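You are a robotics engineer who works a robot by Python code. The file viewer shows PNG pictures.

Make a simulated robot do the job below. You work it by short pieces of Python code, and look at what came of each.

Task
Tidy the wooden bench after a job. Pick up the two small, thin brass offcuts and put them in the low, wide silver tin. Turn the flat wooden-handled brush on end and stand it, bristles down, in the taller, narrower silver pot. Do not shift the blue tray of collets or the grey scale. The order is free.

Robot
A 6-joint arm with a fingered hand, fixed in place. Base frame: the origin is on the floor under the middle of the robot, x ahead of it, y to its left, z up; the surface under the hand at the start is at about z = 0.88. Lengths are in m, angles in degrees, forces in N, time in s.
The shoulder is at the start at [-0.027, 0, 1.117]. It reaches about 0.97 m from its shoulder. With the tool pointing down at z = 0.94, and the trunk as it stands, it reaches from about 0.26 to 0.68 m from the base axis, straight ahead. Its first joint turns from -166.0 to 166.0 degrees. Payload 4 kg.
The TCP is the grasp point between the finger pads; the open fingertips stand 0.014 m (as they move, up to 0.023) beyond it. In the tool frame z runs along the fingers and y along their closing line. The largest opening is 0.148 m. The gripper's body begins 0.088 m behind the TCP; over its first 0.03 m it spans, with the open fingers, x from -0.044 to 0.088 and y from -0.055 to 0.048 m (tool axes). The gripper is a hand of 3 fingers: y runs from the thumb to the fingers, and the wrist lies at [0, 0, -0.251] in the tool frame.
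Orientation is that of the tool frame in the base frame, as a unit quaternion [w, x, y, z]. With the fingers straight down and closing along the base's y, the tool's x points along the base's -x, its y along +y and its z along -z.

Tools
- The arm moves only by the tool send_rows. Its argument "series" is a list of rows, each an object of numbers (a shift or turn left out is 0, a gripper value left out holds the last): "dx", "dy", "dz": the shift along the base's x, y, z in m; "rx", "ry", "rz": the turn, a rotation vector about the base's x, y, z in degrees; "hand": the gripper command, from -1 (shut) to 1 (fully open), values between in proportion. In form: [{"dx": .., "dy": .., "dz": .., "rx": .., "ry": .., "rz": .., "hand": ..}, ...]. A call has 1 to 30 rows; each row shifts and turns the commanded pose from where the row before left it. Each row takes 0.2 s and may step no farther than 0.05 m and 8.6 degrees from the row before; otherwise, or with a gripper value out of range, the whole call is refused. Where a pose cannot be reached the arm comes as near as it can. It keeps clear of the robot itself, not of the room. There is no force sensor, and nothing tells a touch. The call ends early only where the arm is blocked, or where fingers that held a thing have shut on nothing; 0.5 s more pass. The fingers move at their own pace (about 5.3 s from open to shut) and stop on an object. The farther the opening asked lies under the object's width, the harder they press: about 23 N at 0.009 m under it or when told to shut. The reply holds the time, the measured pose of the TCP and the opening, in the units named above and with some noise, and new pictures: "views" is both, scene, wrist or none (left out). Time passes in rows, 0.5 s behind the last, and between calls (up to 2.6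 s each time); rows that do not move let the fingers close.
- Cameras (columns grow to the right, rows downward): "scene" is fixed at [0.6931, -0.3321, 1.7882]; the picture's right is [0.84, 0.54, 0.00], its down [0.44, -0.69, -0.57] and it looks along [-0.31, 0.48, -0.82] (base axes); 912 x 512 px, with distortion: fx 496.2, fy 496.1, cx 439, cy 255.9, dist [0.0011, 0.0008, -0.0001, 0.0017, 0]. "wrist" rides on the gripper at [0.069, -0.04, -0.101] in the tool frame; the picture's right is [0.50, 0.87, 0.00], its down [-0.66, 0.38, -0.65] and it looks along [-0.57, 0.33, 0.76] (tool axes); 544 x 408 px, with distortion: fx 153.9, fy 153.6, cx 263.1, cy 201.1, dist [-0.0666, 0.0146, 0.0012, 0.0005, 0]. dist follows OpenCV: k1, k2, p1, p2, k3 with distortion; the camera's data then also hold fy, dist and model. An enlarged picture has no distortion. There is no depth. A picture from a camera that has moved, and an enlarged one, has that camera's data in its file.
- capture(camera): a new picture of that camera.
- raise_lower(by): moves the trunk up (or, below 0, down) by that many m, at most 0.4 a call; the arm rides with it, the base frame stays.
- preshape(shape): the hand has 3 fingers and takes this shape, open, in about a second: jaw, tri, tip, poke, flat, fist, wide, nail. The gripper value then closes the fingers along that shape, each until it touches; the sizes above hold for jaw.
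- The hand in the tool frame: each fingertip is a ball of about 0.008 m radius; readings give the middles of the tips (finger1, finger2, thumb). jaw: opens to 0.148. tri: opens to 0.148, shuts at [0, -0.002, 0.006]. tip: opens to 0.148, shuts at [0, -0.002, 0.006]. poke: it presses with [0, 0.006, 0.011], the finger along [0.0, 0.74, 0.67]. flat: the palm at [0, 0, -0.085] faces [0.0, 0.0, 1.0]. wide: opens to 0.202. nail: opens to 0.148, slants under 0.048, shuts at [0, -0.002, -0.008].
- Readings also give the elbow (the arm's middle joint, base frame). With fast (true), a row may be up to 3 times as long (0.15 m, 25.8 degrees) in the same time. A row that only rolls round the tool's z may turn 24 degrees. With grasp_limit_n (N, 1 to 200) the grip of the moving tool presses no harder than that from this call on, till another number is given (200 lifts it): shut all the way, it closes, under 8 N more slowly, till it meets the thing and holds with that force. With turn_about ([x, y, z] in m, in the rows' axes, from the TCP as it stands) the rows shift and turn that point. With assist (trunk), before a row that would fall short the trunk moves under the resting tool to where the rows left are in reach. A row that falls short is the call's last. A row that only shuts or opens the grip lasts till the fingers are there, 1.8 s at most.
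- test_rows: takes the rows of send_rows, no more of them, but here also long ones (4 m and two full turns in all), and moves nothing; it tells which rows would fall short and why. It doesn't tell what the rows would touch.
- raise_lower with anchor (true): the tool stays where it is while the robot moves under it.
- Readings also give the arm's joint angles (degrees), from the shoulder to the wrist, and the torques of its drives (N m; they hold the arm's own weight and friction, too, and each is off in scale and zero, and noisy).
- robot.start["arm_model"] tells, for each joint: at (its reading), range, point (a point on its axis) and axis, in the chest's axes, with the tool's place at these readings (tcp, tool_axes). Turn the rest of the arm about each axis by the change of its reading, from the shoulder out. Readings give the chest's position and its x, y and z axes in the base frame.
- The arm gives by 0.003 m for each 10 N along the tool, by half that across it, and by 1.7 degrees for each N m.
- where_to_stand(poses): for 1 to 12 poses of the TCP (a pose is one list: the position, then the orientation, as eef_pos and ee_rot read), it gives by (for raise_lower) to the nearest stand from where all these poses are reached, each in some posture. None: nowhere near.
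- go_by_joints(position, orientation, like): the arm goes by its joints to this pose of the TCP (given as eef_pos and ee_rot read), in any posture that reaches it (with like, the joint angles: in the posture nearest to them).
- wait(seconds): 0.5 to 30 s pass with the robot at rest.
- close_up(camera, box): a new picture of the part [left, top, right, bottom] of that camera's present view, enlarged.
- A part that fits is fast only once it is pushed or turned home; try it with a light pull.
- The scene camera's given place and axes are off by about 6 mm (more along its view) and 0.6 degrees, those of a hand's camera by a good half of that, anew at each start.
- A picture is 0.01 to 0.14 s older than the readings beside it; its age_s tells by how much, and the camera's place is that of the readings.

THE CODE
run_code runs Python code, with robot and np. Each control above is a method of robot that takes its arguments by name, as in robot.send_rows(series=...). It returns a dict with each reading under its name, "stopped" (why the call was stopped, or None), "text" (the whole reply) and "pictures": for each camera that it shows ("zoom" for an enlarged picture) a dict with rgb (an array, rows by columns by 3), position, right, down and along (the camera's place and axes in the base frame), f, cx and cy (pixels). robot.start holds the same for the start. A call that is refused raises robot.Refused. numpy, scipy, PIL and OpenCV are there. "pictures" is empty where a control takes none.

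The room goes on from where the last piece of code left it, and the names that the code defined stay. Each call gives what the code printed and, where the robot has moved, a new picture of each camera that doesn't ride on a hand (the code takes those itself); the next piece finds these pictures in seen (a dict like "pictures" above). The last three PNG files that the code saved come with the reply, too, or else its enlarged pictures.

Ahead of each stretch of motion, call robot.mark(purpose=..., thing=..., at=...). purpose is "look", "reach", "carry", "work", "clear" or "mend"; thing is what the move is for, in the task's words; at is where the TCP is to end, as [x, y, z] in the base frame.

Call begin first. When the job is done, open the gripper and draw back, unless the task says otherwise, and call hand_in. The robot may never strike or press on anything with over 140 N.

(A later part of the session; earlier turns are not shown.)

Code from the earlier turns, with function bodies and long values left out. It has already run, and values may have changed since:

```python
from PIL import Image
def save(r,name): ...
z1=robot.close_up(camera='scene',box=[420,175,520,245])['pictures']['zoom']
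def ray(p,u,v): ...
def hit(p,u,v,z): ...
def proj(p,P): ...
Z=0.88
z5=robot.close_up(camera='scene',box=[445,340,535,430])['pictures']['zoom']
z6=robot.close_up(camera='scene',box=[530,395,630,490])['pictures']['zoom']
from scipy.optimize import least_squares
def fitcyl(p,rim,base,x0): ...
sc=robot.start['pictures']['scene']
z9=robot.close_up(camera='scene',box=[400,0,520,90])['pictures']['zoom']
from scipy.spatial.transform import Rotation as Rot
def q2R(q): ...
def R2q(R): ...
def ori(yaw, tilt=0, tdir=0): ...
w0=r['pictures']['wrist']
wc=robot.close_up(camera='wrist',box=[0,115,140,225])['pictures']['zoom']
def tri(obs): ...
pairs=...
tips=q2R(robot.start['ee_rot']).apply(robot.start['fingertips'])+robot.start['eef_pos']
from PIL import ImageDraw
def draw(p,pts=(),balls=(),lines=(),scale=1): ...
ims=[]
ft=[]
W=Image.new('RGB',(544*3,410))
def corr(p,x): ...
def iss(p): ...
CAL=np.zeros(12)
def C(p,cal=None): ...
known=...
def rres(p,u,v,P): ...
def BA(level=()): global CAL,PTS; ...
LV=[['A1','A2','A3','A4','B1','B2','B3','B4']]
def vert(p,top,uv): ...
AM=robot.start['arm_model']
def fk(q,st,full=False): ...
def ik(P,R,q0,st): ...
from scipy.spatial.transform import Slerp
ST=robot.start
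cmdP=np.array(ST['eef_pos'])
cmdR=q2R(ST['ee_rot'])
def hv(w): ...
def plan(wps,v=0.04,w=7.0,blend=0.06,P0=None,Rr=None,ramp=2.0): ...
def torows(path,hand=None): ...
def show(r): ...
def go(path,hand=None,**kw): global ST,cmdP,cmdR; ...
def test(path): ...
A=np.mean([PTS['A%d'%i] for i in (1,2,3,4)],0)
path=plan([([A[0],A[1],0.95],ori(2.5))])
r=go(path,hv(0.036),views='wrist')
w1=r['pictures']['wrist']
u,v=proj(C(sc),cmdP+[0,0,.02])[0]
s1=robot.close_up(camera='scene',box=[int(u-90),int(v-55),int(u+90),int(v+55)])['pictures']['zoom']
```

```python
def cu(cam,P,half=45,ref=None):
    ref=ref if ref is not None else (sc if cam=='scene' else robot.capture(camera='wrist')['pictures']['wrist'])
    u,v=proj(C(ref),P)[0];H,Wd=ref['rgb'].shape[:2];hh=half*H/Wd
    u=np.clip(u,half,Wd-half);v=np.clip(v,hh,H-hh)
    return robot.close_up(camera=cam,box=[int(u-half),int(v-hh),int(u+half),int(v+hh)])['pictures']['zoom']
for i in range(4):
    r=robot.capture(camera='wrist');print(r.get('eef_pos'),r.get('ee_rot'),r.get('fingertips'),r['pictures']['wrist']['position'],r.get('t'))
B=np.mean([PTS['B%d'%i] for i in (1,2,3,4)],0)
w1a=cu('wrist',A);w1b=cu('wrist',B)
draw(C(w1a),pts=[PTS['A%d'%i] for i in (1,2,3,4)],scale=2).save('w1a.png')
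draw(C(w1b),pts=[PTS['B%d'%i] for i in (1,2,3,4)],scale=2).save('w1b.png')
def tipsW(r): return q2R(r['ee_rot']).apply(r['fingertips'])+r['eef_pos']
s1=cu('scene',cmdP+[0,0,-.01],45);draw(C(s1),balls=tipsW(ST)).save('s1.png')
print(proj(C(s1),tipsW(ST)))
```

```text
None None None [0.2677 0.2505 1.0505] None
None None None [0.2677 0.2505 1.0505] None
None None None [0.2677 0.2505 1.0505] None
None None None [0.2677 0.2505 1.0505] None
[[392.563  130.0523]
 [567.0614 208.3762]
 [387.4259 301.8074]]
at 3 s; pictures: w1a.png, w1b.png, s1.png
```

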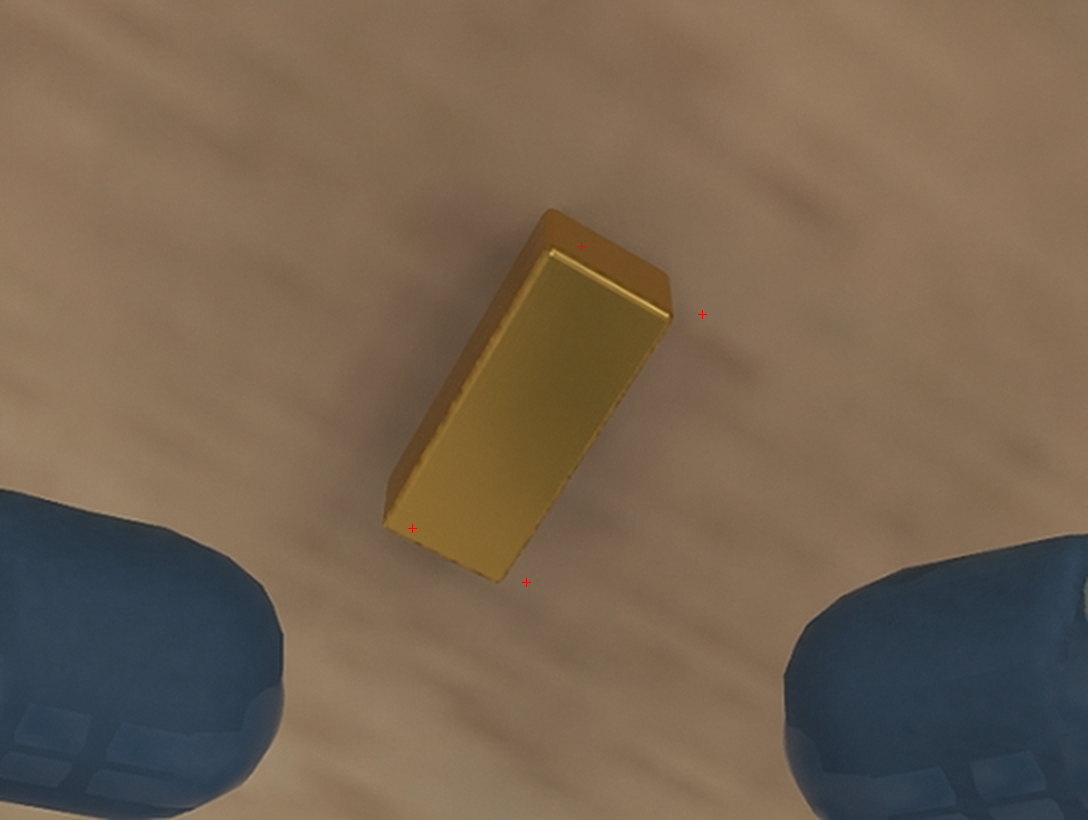

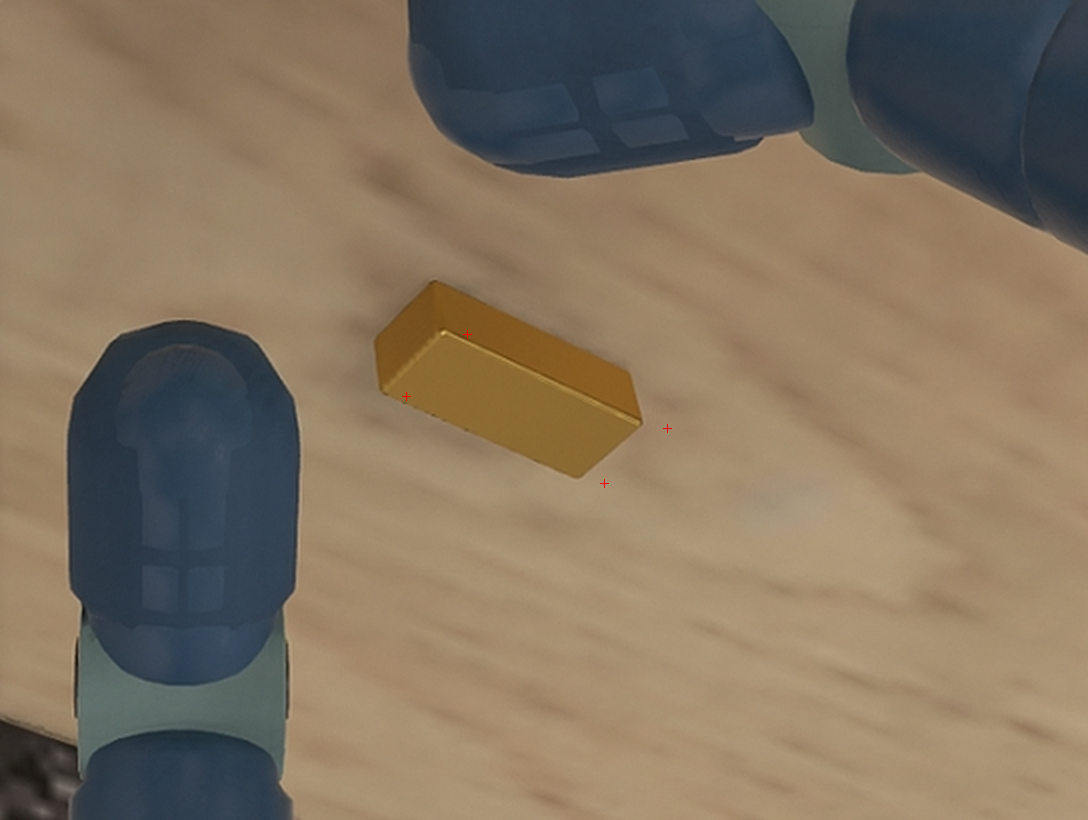

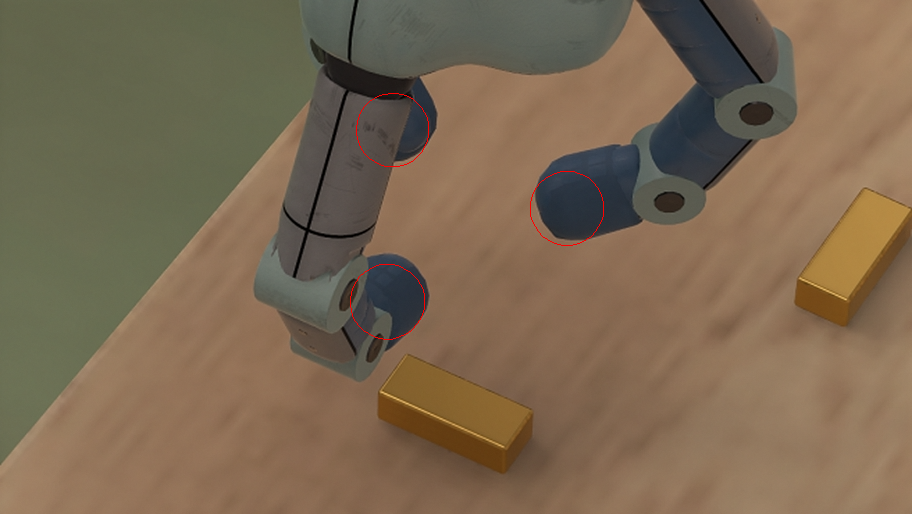

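```python
h=lambda u,v:((u+.5)/2-.5,(v+.5)/2-.5)
for k,uv in zip(['A1','A2','A3','A4'],[(551,250),(383,524),(500,583),(673,317)]): pairs[k].append((w1a,*h(*uv)))
for k,uv in zip(['B1','B2','B3','B4'],[(444,330),(382,393),(579,479),(643,423)]): pairs[k].append((w1b,*h(*uv)))
pairs['A1b']=[(z1,238,319),(w1a,*h(550,207))];pairs['B1b']=[(z1,542,236),(w1b,*h(434,279))];pairs['B2b']=[(z1,579,253),(w1b,*h(374,341))]
tw=tipsW(ST)
known+= [(s1,573,200,tw[1]),(s1,391,293,tw[2])]
LV.append(['A1b','B1b','B2b','br'])
BA(LV)
print(fk(ST['joint angles'],ST)[0])
for p in (w0,w1,w1a):
    print(p['position'])
for k in ['A1','A2','A3','A4']: print(k,hit(C(w1a),*pairs[k][2][1:],PTS[k][2]))
w1t=robot.close_up(camera='wrist',box=[195,140,335,245])['pictures']['zoom'];draw(C(w1t),balls=tw,scale=2).save('w1t.png')
print(robot.test_rows(series=[{'dz':0.0}])['text'])
```

```text
cost 7.666104847038312 scene [ 0.0009  0.0009 -0.    ] [-0.5669  0.5991  0.1491] wrist [-0.0003 -0.0003 -0.0011] [ 0.0381 -0.3368 -0.1924]
A1 [0.3218 0.2837 0.8913]
A2 [0.3547 0.2849 0.8913]
A3 [0.354  0.2979 0.8912]
A4 [0.3212 0.2966 0.8912]
B1 [0.3863 0.3642 0.8912]
B2 [0.3995 0.3646 0.8912]
B3 [0.3991 0.3975 0.8912]
B4 [0.3862 0.3972 0.8912]
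tr1 [0.479  0.0259 0.8846]
br [0.3382 0.0701 0.8823]
A1b [0.3217 0.2833 0.8823]
B1b [0.3865 0.3641 0.8823]
B2b [0.4    0.3644 0.8823]
[0.3333 0.292  0.9489]
[0.1824 0.3921 1.307 ]
[0.2677 0.2505 1.0505]
[0.2677 0.2505 1.0505]
A1 [0.3221 0.2839 0.8913]
A2 [0.3547 0.2847 0.8913]
A3 [0.3543 0.2981 0.8912]
A4 [0.3215 0.2968 0.8912]
every row is in reach
fingertips at the last pose, as now bent (base frame): [[0.314, 0.305, 0.958], [0.358, 0.307, 0.958], [0.337, 0.264, 0.957]]
at 3 s; pictures: scene, w1t.png
```

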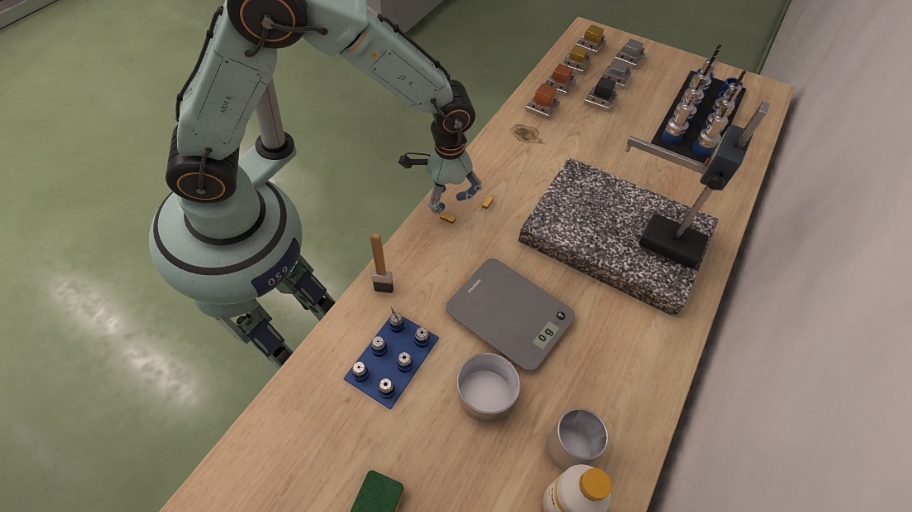

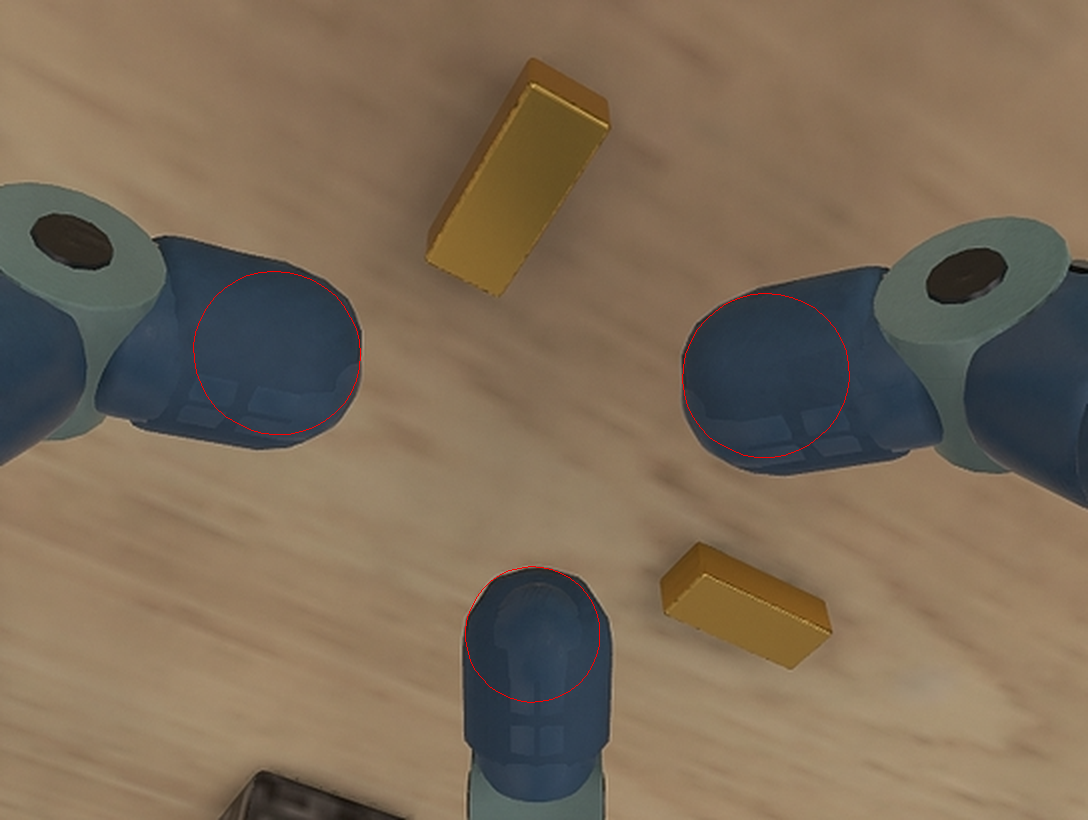

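```python
A=np.mean([PTS['A%d'%i] for i in (1,2,3,4)],0);B=np.mean([PTS['B%d'%i] for i in (1,2,3,4)],0)
cmdP=np.array(ST['eef_pos'])
RA=ori(2.5);gA=A+RA.apply([0,0.006,0]);gA[2]=0.8826
robot.mark(purpose='reach',thing='first brass offcut',at=gA.tolist())
r=go(plan([(gA,RA)],v=0.018),views='wrist')
w2=robot.close_up(camera='wrist',box=[195,140,335,245])['pictures']['zoom'];draw(C(w2),balls=tipsW(ST),pts=[PTS['A%d'%i] for i in (1,2,3,4)],scale=2).save('w2.png')
s2=cu('scene',cmdP,45);draw(C(s2),balls=tipsW(ST)).save('s2.png')
print(tipsW(ST))
```

```text
t 5.1 stopped None pos [0.339, 0.2966, 0.8807] cmd [0.3377 0.2968 0.8826] rot err [ 0.      0.     -0.2085] w 0.036 
 tips [[0.0222, 0.0135, -0.008], [-0.0218, 0.0127, -0.0082], [-0.0001, -0.0264, -0.0081]] 
 q [-39.5, 29.3, 0.0, 110.9, -9.2, 33.8, -45.4] tau [-1.5, -18.09, 0.1, -4.55, 0.0, -0.33, 0.03] trunk [-0.267, 0.05]
[[0.3163 0.3092 0.8887]
 [0.3603 0.3102 0.8889]
 [0.3402 0.2702 0.8888]]
at 5 s; pictures: scene, w2.png, s2.png
```

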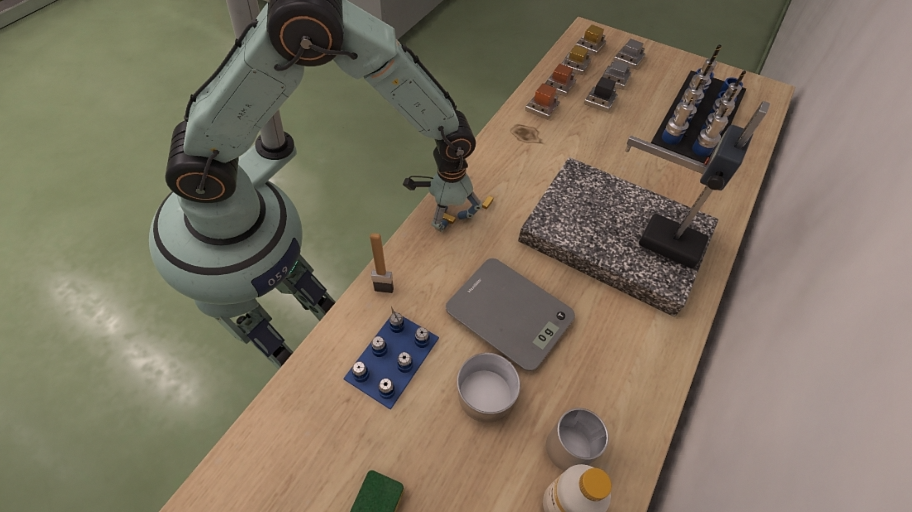

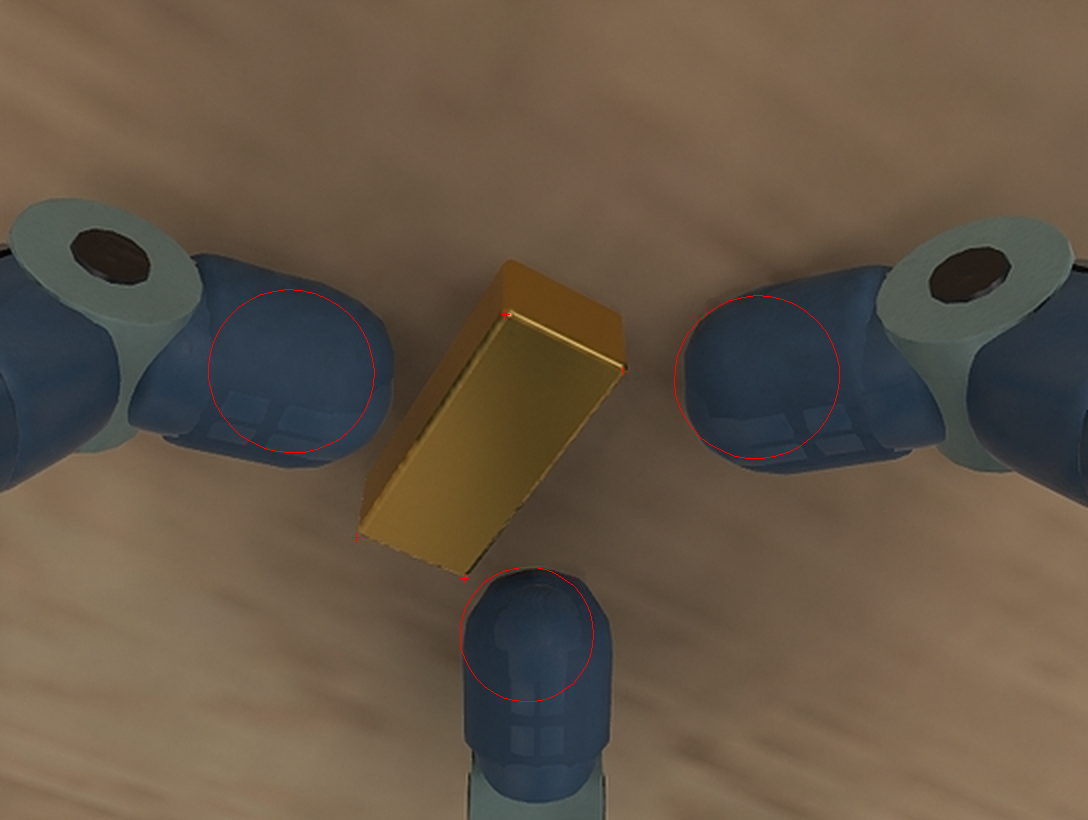

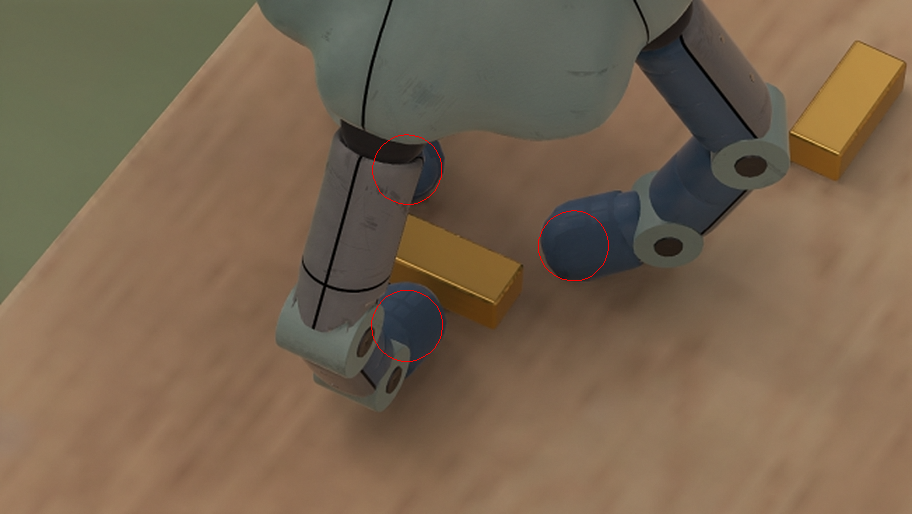

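```python
r=go([(cmdP,cmdR)]*2,lambda i,n:-1 if i==0 else None,grasp_limit_n=5,views='wrist')
def look(name='w.png'):
    w=robot.close_up(camera='wrist',box=[195,140,335,245])['pictures']['zoom'];draw(C(w),scale=2).save(name);return w
w3=look()
s3=cu('scene',cmdP,45);draw(C(s3)).save('s3.png')
def fitcyl2(obs,x0):
    def f(x):
        r=[]
        for p,rim,base in obs:
            r+=[np.linalg.norm(hit(C(p),*q,x[3])[:2]-x[:2])-x[2] for q in rim]
            r+=[.3*(np.linalg.norm(hit(C(p),*q,Z)[:2]-x[:2])-x[2]) for q in base]
        return r
    s=least_squares(f,x0); return s.x,np.abs(s.fun).max()
Z=0.881
tinobs=[(z5,[(435,72),(269,235),(628,255),(465,421),(570,125),(320,355),(580,372)],[(435,470),(350,446),(300,395),(520,441)]),(wc,[(55,108),(100,89),(200,130),(272,218),(240,234),(130,193),(80,150)],[])]
potobs=[(z6,[(450,70),(335,185),(608,225),(500,349),(375,98),(560,120),(380,293),(575,315)],[(273,270),(285,325),(320,378),(360,405)]),(wc,[(127,317),(155,306),(220,328),(257,367),(235,376),(165,355)],[])]
print(fitcyl2(tinobs,[.6,0,.055,.95]),fitcyl2(potobs,[.77,-.03,.04,.98]))
```

```text
t 6.8 stopped None pos [0.3389, 0.2966, 0.8807] cmd [0.3377 0.2968 0.8826] rot err [ 0.      0.     -0.2085] w 0.0158 
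 tips [[0.0091, 0.0072, -0.0085], [-0.01, 0.0066, -0.0085], [0.0007, -0.019, -0.0087]] 
 q [-39.5, 29.3, 0.0, 110.9, -9.2, 33.9, -45.4] tau [-1.26, -18.14, 0.2, -4.35, -0.05, -0.36, 0.05] trunk [-0.267, 0.05]
(array([ 0.6122, -0.0265,  0.0545,  0.9519]), np.float64(0.001775042932546747)) (array([ 0.7812, -0.0317,  0.0401,  0.9825]), np.float64(0.002296336011097133))
at 7 s; pictures: scene, w.png, s3.png
```

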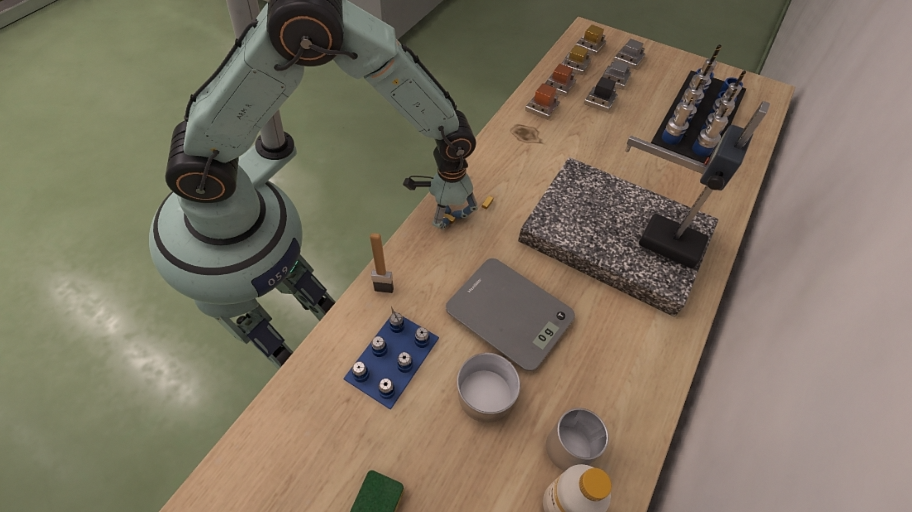

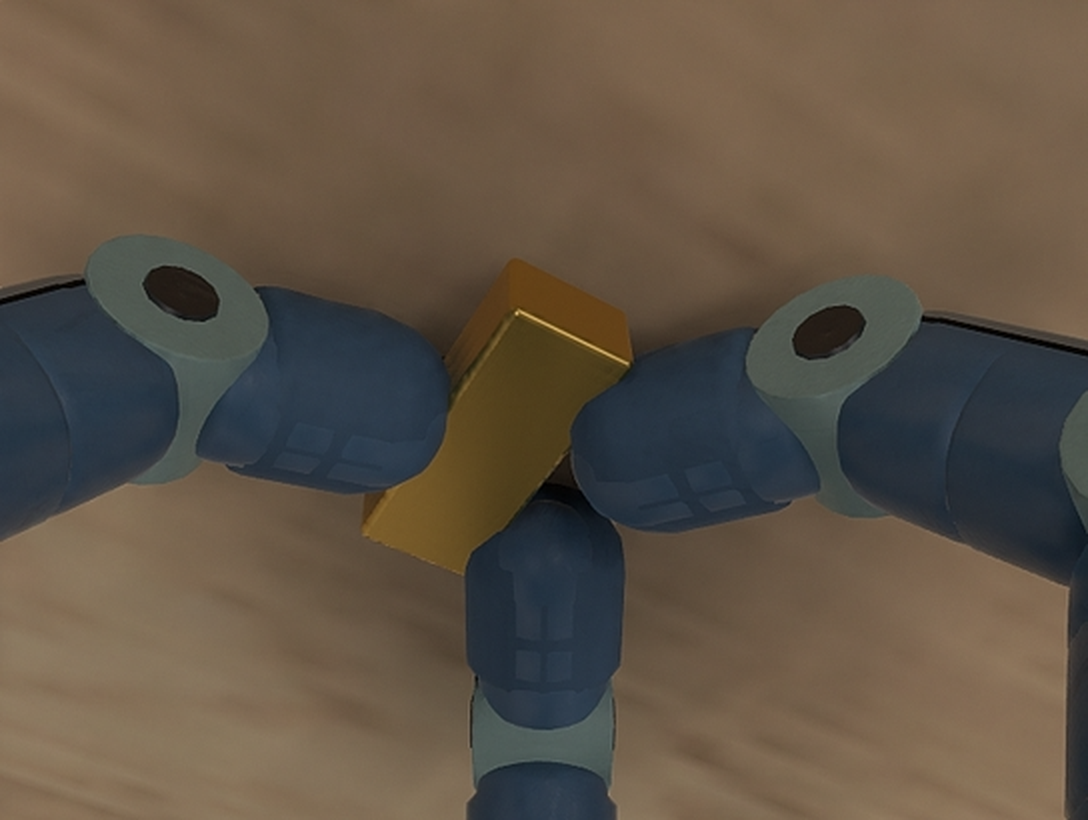

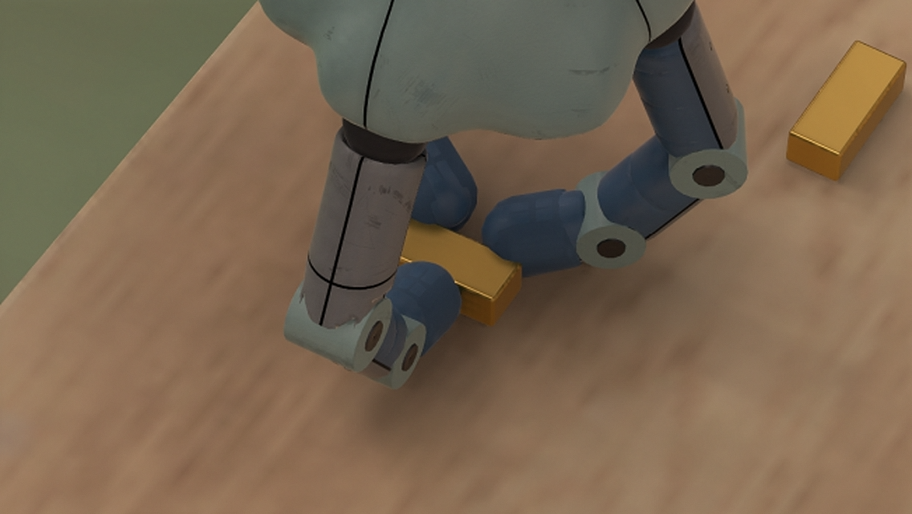

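```python
def toolcam(p):
    # wrist picture expressed in tool frame
    q=dict(p);q['position']=np.array([0.069,-0.04,-0.101])
    M=q2R(robot.start['ee_rot']).inv().as_matrix()
    q['right'],q['down'],q['along']=M@w0['right'],M@w0['down'],M@w0['along']
    return corr(q,CAL[6:12])
def hitx(p,u,v,x):
    o,d=ray(toolcam(p),u,v);return o+d*(x-o[0])/d[0]
wf=ST['pictures']['wrist'];draw(wf,scale=2).save('wf.png')
for x in (0.008,0.0095,0.011):
    print(x,'open',hitx(w0,*h(296,381),x),hitx(w0,*h(312,302),x),'nail36',hitx(w1,*h(314,381),x),hitx(w1,*h(407,341),x),'closed',hitx(w3,*h(181,293),x))
# finger 2 from the scene camera
def hitplane(p,u,v,P0,n):
    o,d=ray(C(p),u,v);return o+d*((P0-o)@n)/(d@n)
Rt=q2R(ST['ee_rot']);n=Rt.apply([-0.5,-0.866,0]);P0=np.array(ST['eef_pos'])
for p,uvs in ((s2,[(750,165),(668,246)]),(s3,[(709,174),(611,248)])):
    for uv in uvs:
        X=Rt.inv().apply(hitplane(p,*uv,P0+n*0.009,n)-P0);print(X,X[:2]@np.array([-.866,.5]))
```

```text
0.008 open [ 0.008  -0.0664 -0.0473] [ 0.008  -0.0787 -0.0166] nail36 [ 0.008  -0.0634 -0.0453] [ 0.008  -0.0501 -0.015 ] closed [ 0.008  -0.0403 -0.0153]
0.0095 open [ 0.0095 -0.0658 -0.0486] [ 0.0095 -0.0778 -0.0187] nail36 [ 0.0095 -0.0629 -0.0467] [ 0.0095 -0.0499 -0.0171] closed [ 0.0095 -0.0403 -0.0174]
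0.011 open [ 0.011  -0.0652 -0.0499] [ 0.011  -0.0768 -0.0207] nail36 [ 0.011  -0.0623 -0.0481] [ 0.011  -0.0496 -0.0192] closed [ 0.011  -0.0404 -0.0195]
[-0.0586  0.0234 -0.0479] 0.06241979867103713
[-0.0443  0.0152 -0.0194] 0.04594397312753008
[-0.0509  0.019  -0.0448] 0.05354704636332248
[-0.0332  0.0088 -0.0187] 0.03309694129166822
at 7 s; pictures: wf.png
```

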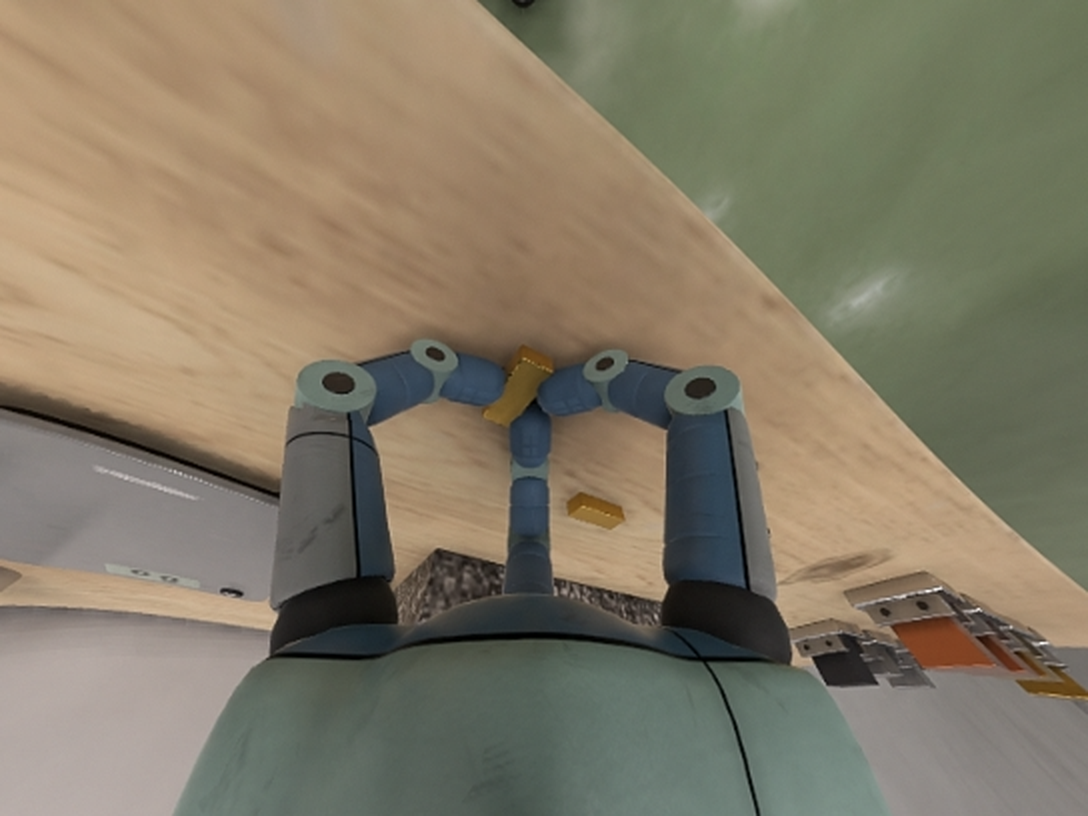

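```python
TIN=np.array([0.6122,-0.0265])
R1=ori(-45)
lift=[(cmdP+[0,0,0.008*i],cmdR) for i in (1,2,3)]
path=lift+plan([([cmdP[0]+.01,cmdP[1]-.01,0.985],None),([TIN[0]-.04,TIN[1]+.045,1.0],ori(-40)),([*TIN,0.98],R1)],P0=lift[-1][0],v=0.04,blend=0.05)
test(path)
robot.mark(purpose='carry',thing='first brass offcut',at=[*TIN.tolist(),0.941])
r=go(path,views='wrist')
w4=r['pictures']['wrist']
def circ(c,r,z):
    t=np.linspace(0,2*np.pi,73);return np.stack([c[0]+r*np.cos(t),c[1]+r*np.sin(t),np.full(73,z)],1)
draw(C(w4),lines=[circ(TIN,.0545,.952),circ([.7812,-.0317],.04,.9825)],scale=2).save('w4.png')
w4z=robot.close_up(camera='wrist',box=[165,110,365,260])['pictures']['zoom'];draw(C(w4z),lines=[circ(TIN,.0545,.952)],scale=2).save('w4z.png')
```

```text
18 every row is in reach
fingertips at the last pose, as now bent (base frame): [[0.612, -0.014, 0.989], [0.626, -0.028, 0.988], [0.6, -0.039, 0.988]]
t 11.1 stopped None pos [0.6164, -0.025, 0.98] cmd [ 0.6122 -0.0265  0.98  ] rot err [-0.0877 -0.2118  0.0776] w 0.0153 
 tips [[0.0109, 0.007, -0.0088], [-0.0096, 0.0054, -0.0093], [-0.0001, -0.0203, -0.0074]] 
 q [2.3, 41.4, 0.0, 63.5, 0.3, 66.8, -47.5] tau [0.16, -23.86, 0.34, -6.71, -0.15, -0.43, 0.08] trunk [-0.267, 0.05]
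at 11 s; pictures: scene, w4.png, w4z.png
```

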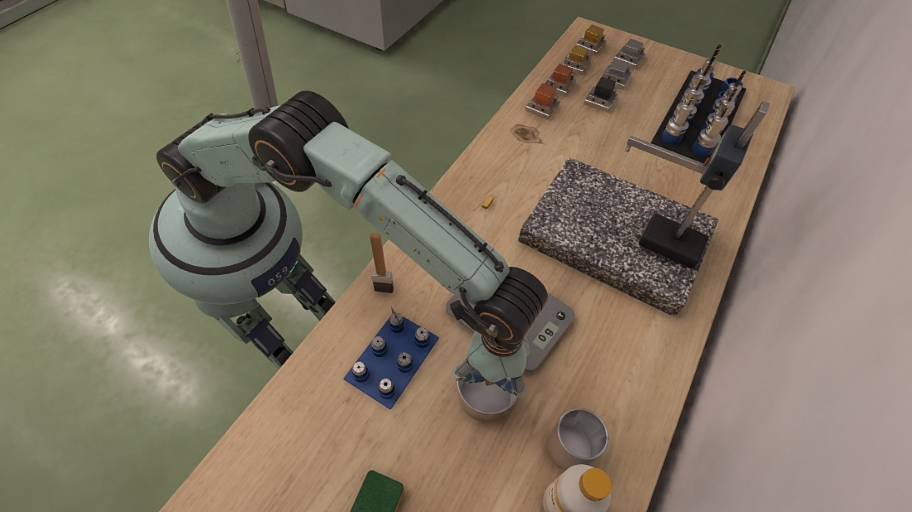

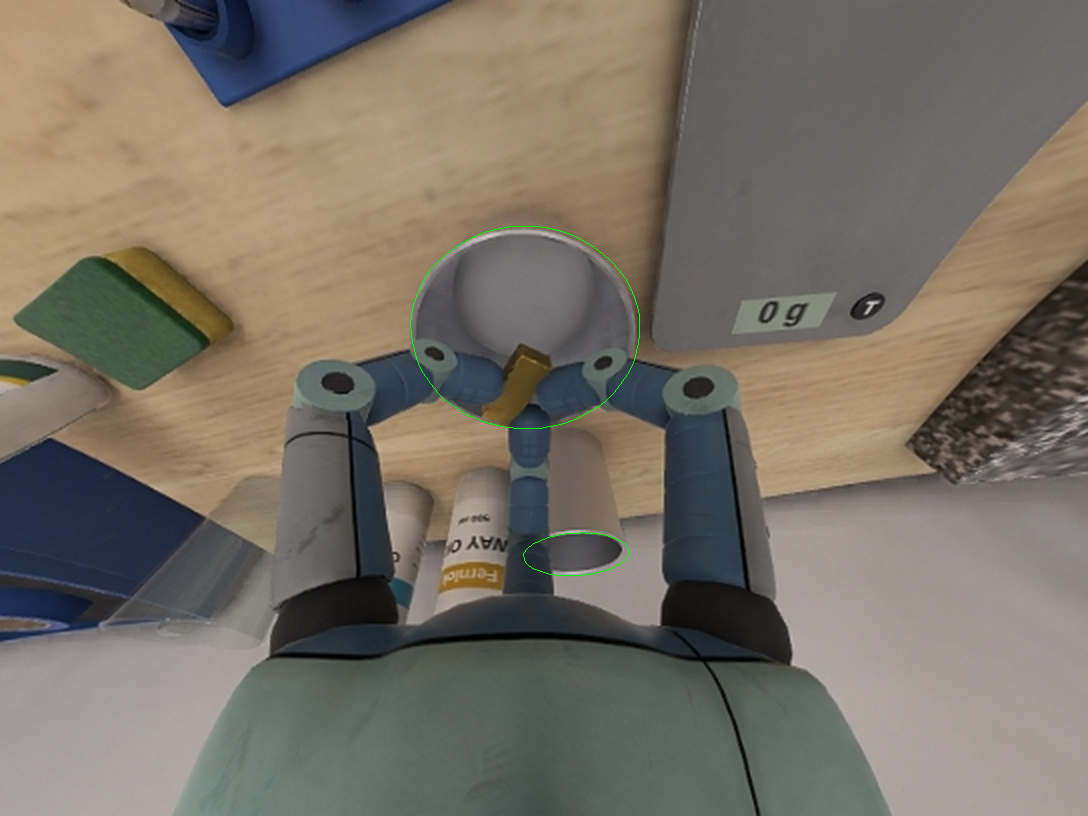

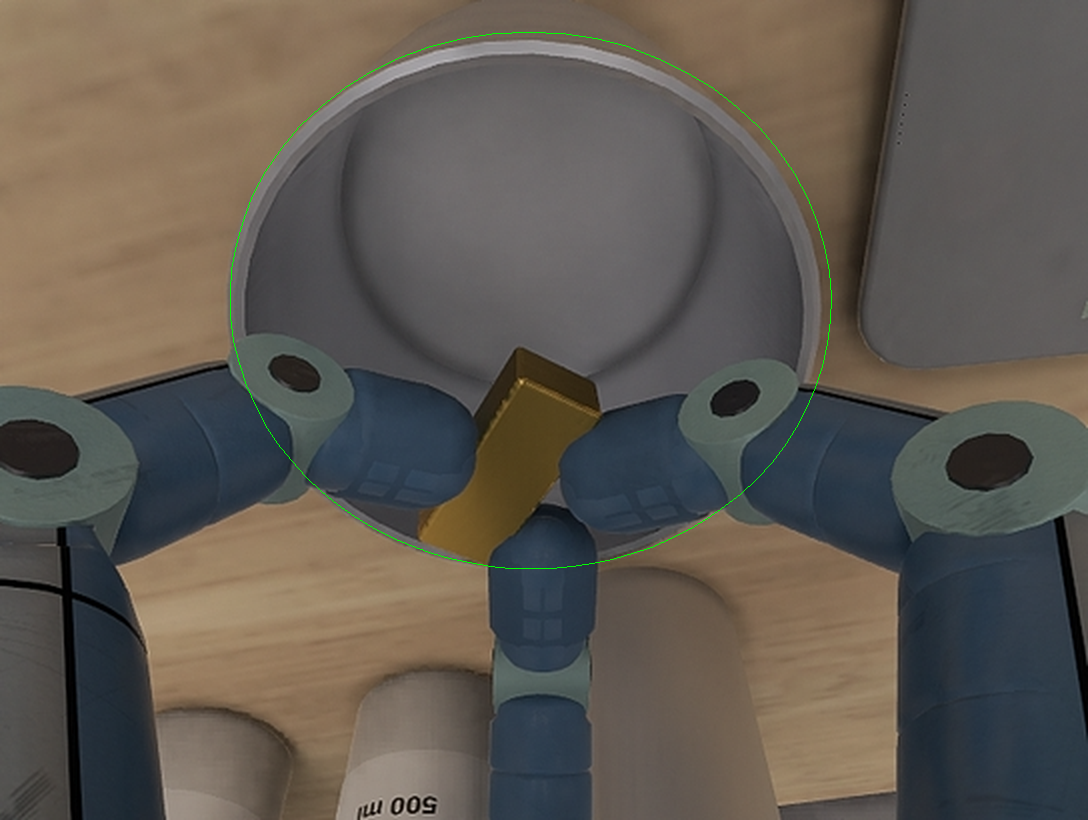

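```python
tinobs.append((w4z,[h(*q) for q in [(525,40),(227,300),(822,310),(330,108),(720,108),(650,548),(380,530)]*2],[]))
tin,e=fitcyl2(tinobs,[.6,0,.055,.95]);print(tin,e)
w4p=cu('wrist',[.7812,-.0317,.96],60)
print('fk',fk(ST['joint angles'],ST)[0],'from cam',w4['position']-q2R(ST['ee_rot']).apply([0.069,-0.04,-0.101]))
cmdP=np.array(ST['eef_pos'])
tgt=np.array([tin[0],tin[1],tin[3]-0.011])+R1.apply([0,0.002,0])
robot.mark(purpose='carry',thing='first brass offcut',at=tgt.tolist())
r=go(plan([(tgt+[0,0,.02],R1),(tgt,R1)],v=0.016,blend=.01),views='wrist')
w5z=robot.close_up(camera='wrist',box=[150,110,380,282])['pictures']['zoom'];draw(C(w5z),lines=[circ(tin,tin[2],tin[3])],scale=2).save('w5z.png')
s5=cu('scene',cmdP,70);draw(C(s5)).save('s5.png')
draw(C(w4p),lines=[circ([.7812,-.0317],.04,.9825)],scale=2).save('w4p.png')
```

```text
[ 0.6126 -0.027   0.0542  0.9517] 0.0018719264556371323
fk [ 0.6146 -0.0254  0.98  ] from cam [ 0.6154 -0.0249  0.9797]
t 12.4 stopped None pos [0.6111, -0.0253, 0.9398] cmd [ 0.614  -0.0256  0.9407] rot err [-0.1497 -0.062   0.0776] w 0.0153 
 tips [[0.011, 0.0052, -0.0093], [-0.0096, 0.0054, -0.0093], [-0.0001, -0.0203, -0.0074]] 
 q [2.4, 43.2, 0.0, 67.0, 0.2, 61.5, -47.5] tau [0.4, -24.23, 0.34, -6.23, -0.03, -0.48, 0.03] trunk [-0.267, 0.05]
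at 12 s; pictures: scene, w5z.png, s5.png, w4p.png
```

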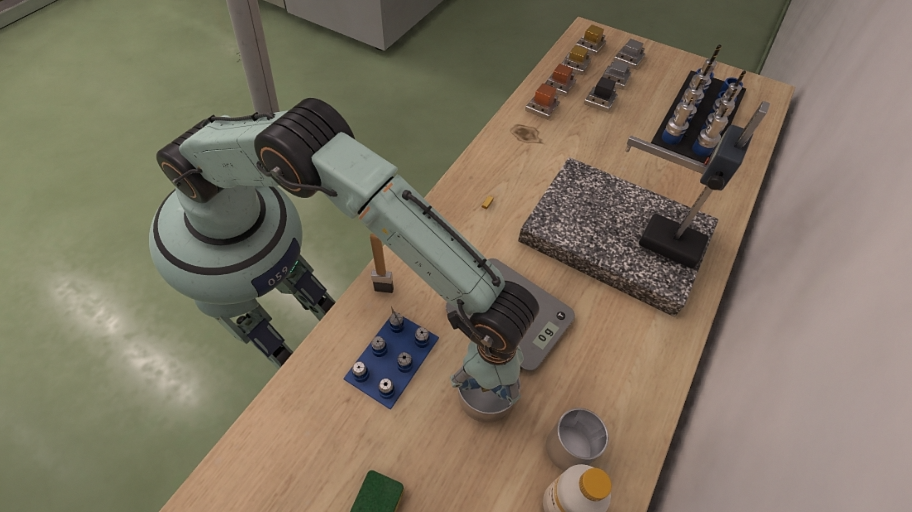

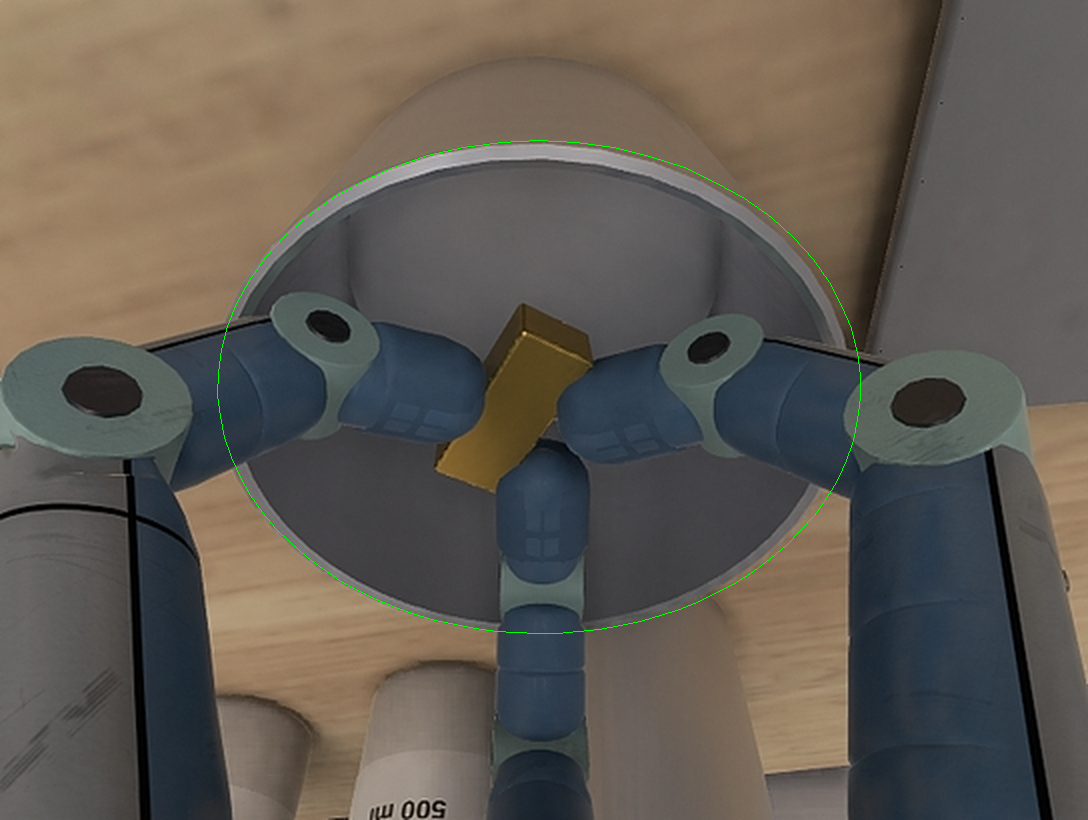

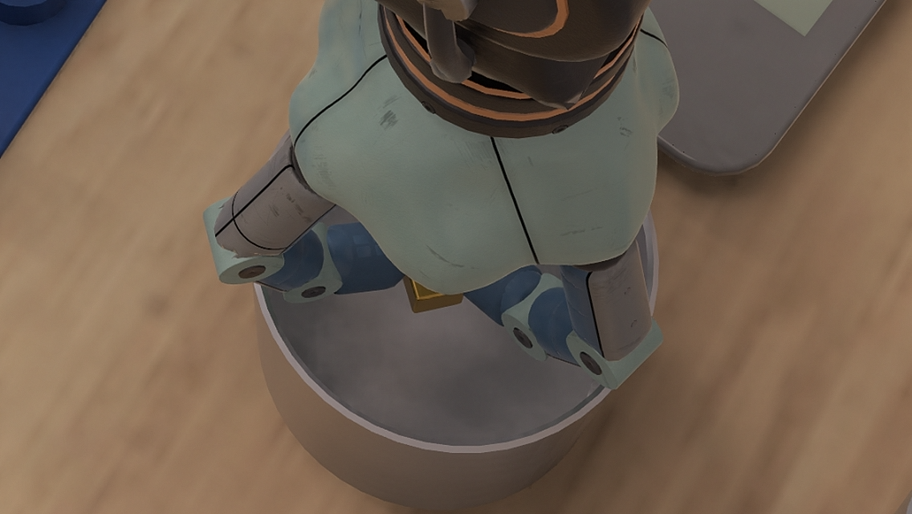

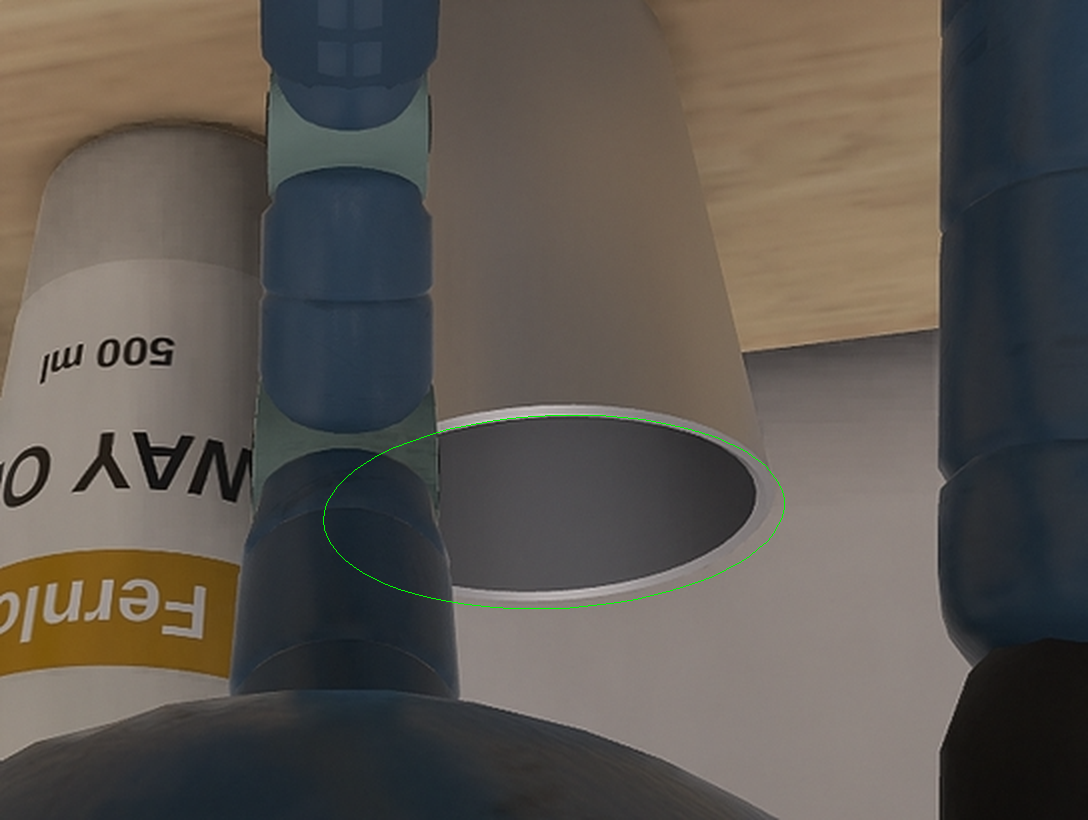

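```python
robot.mark(purpose='clear',thing='first brass offcut',at=cmdP.tolist())
r=go([(cmdP,cmdR)],hv(0.025),views='wrist')
w6=look()
print('fk',fk(ST['joint angles'],ST)[0])
```

```text
t 13.4 stopped None pos [0.6124, -0.0259, 0.9407] cmd [ 0.614  -0.0256  0.9407] rot err [-0.1497 -0.062   0.0776] w 0.0229 
 tips [[0.0134, 0.0097, -0.0088], [-0.0128, 0.009, -0.0081], [0.0, -0.0234, -0.0085]] 
 q [2.3, 43.2, 0.0, 67.0, 0.2, 61.5, -47.5] tau [0.4, -23.0, 0.29, -6.28, -0.18, -0.29, 0.09] trunk [-0.267, 0.05]
fk [ 0.6105 -0.0259  0.9398]
at 13 s; pictures: scene, w.png
```

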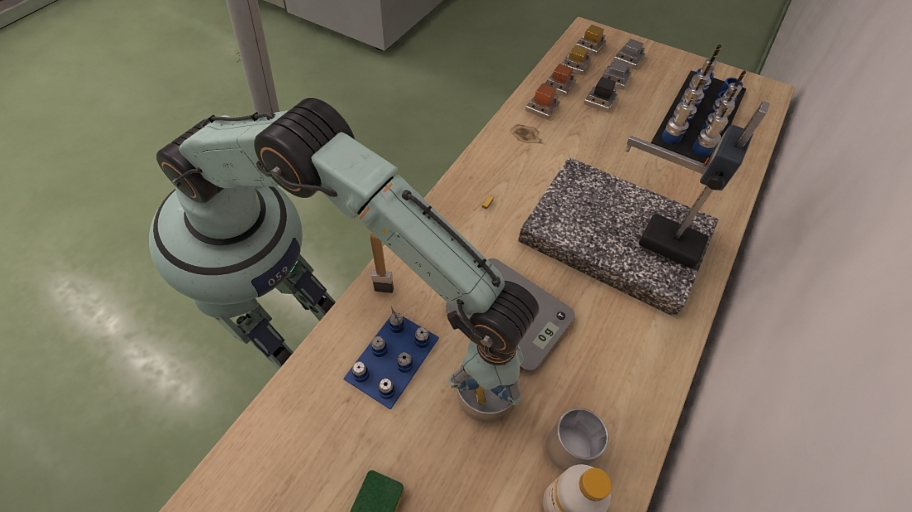

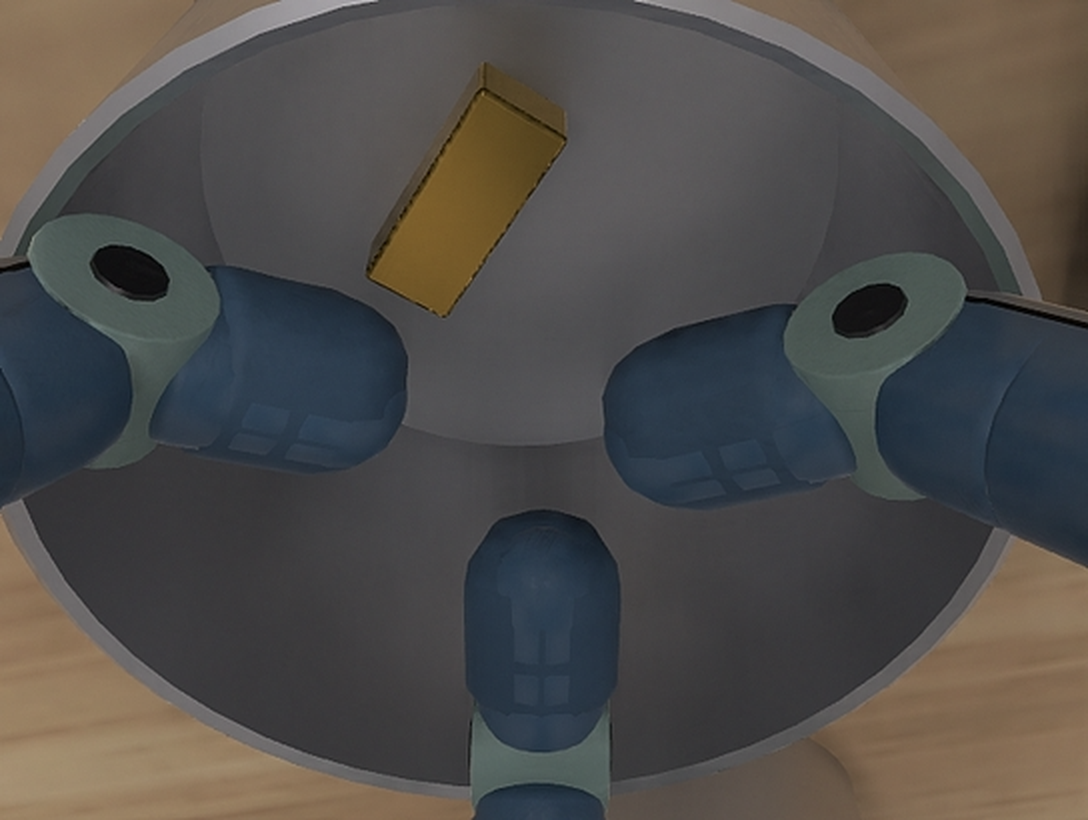

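```python
cmdP=np.array(ST['eef_pos'])
RB=ori(-89.5);gB=B+RB.apply([0,0.006,0]);gB[2]=0.8812
path=plan([(cmdP+[0,0,.055],None),([gB[0]+.015,gB[1]-.03,0.995],ori(-87)),([gB[0],gB[1],0.915],RB)],v=0.045,blend=0.04)
test(path)
robot.mark(purpose='reach',thing='second brass offcut',at=gB.tolist())
r=go(path,lambda i,n:hv(0.036) if i>=3 else None,views='wrist')
w7=robot.close_up(camera='wrist',box=[195,125,335,230])['pictures']['zoom'];draw(C(w7),pts=[PTS['B%d'%i] for i in (1,2,3,4)],scale=2).save('w7.png')
w7f=r['pictures']['wrist'];draw(w7f,scale=2).save('w7f.png')
def est(): 
    print('read',ST['eef_pos'],'fk',fk(ST['joint angles'],ST)[0],'cam',ST['pictures']['wrist']['position']-q2R(ST['ee_rot']).apply([0.069,-0.04,-0.101]))
est()
```

```text
15 every row is in reach
fingertips at the last pose, as now bent (base frame): [[0.406, 0.394, 0.923], [0.407, 0.367, 0.922], [0.373, 0.38, 0.922]]
t 16.8 stopped None pos [0.3967, 0.3798, 0.9127] cmd [0.3988 0.3809 0.915 ] rot err [-0.2442  0.2421  0.1483] w 0.0348 
 tips [[0.0215, 0.013, -0.0085], [-0.0217, 0.0133, -0.0082], [-0.0007, -0.0263, -0.0082]] 
 q [-42.6, 37.5, 0.0, 87.7, -7.2, 49.4, 46.4] tau [-1.55, -21.66, 0.11, -5.44, 0.03, -0.51, 0.04] trunk [-0.267, 0.05]
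read [0.3967, 0.3798, 0.9127] fk [0.3954 0.3795 0.9119] cam [0.3966 0.3797 0.9123]
at 17 s; pictures: scene, w7.png, w7f.png
```

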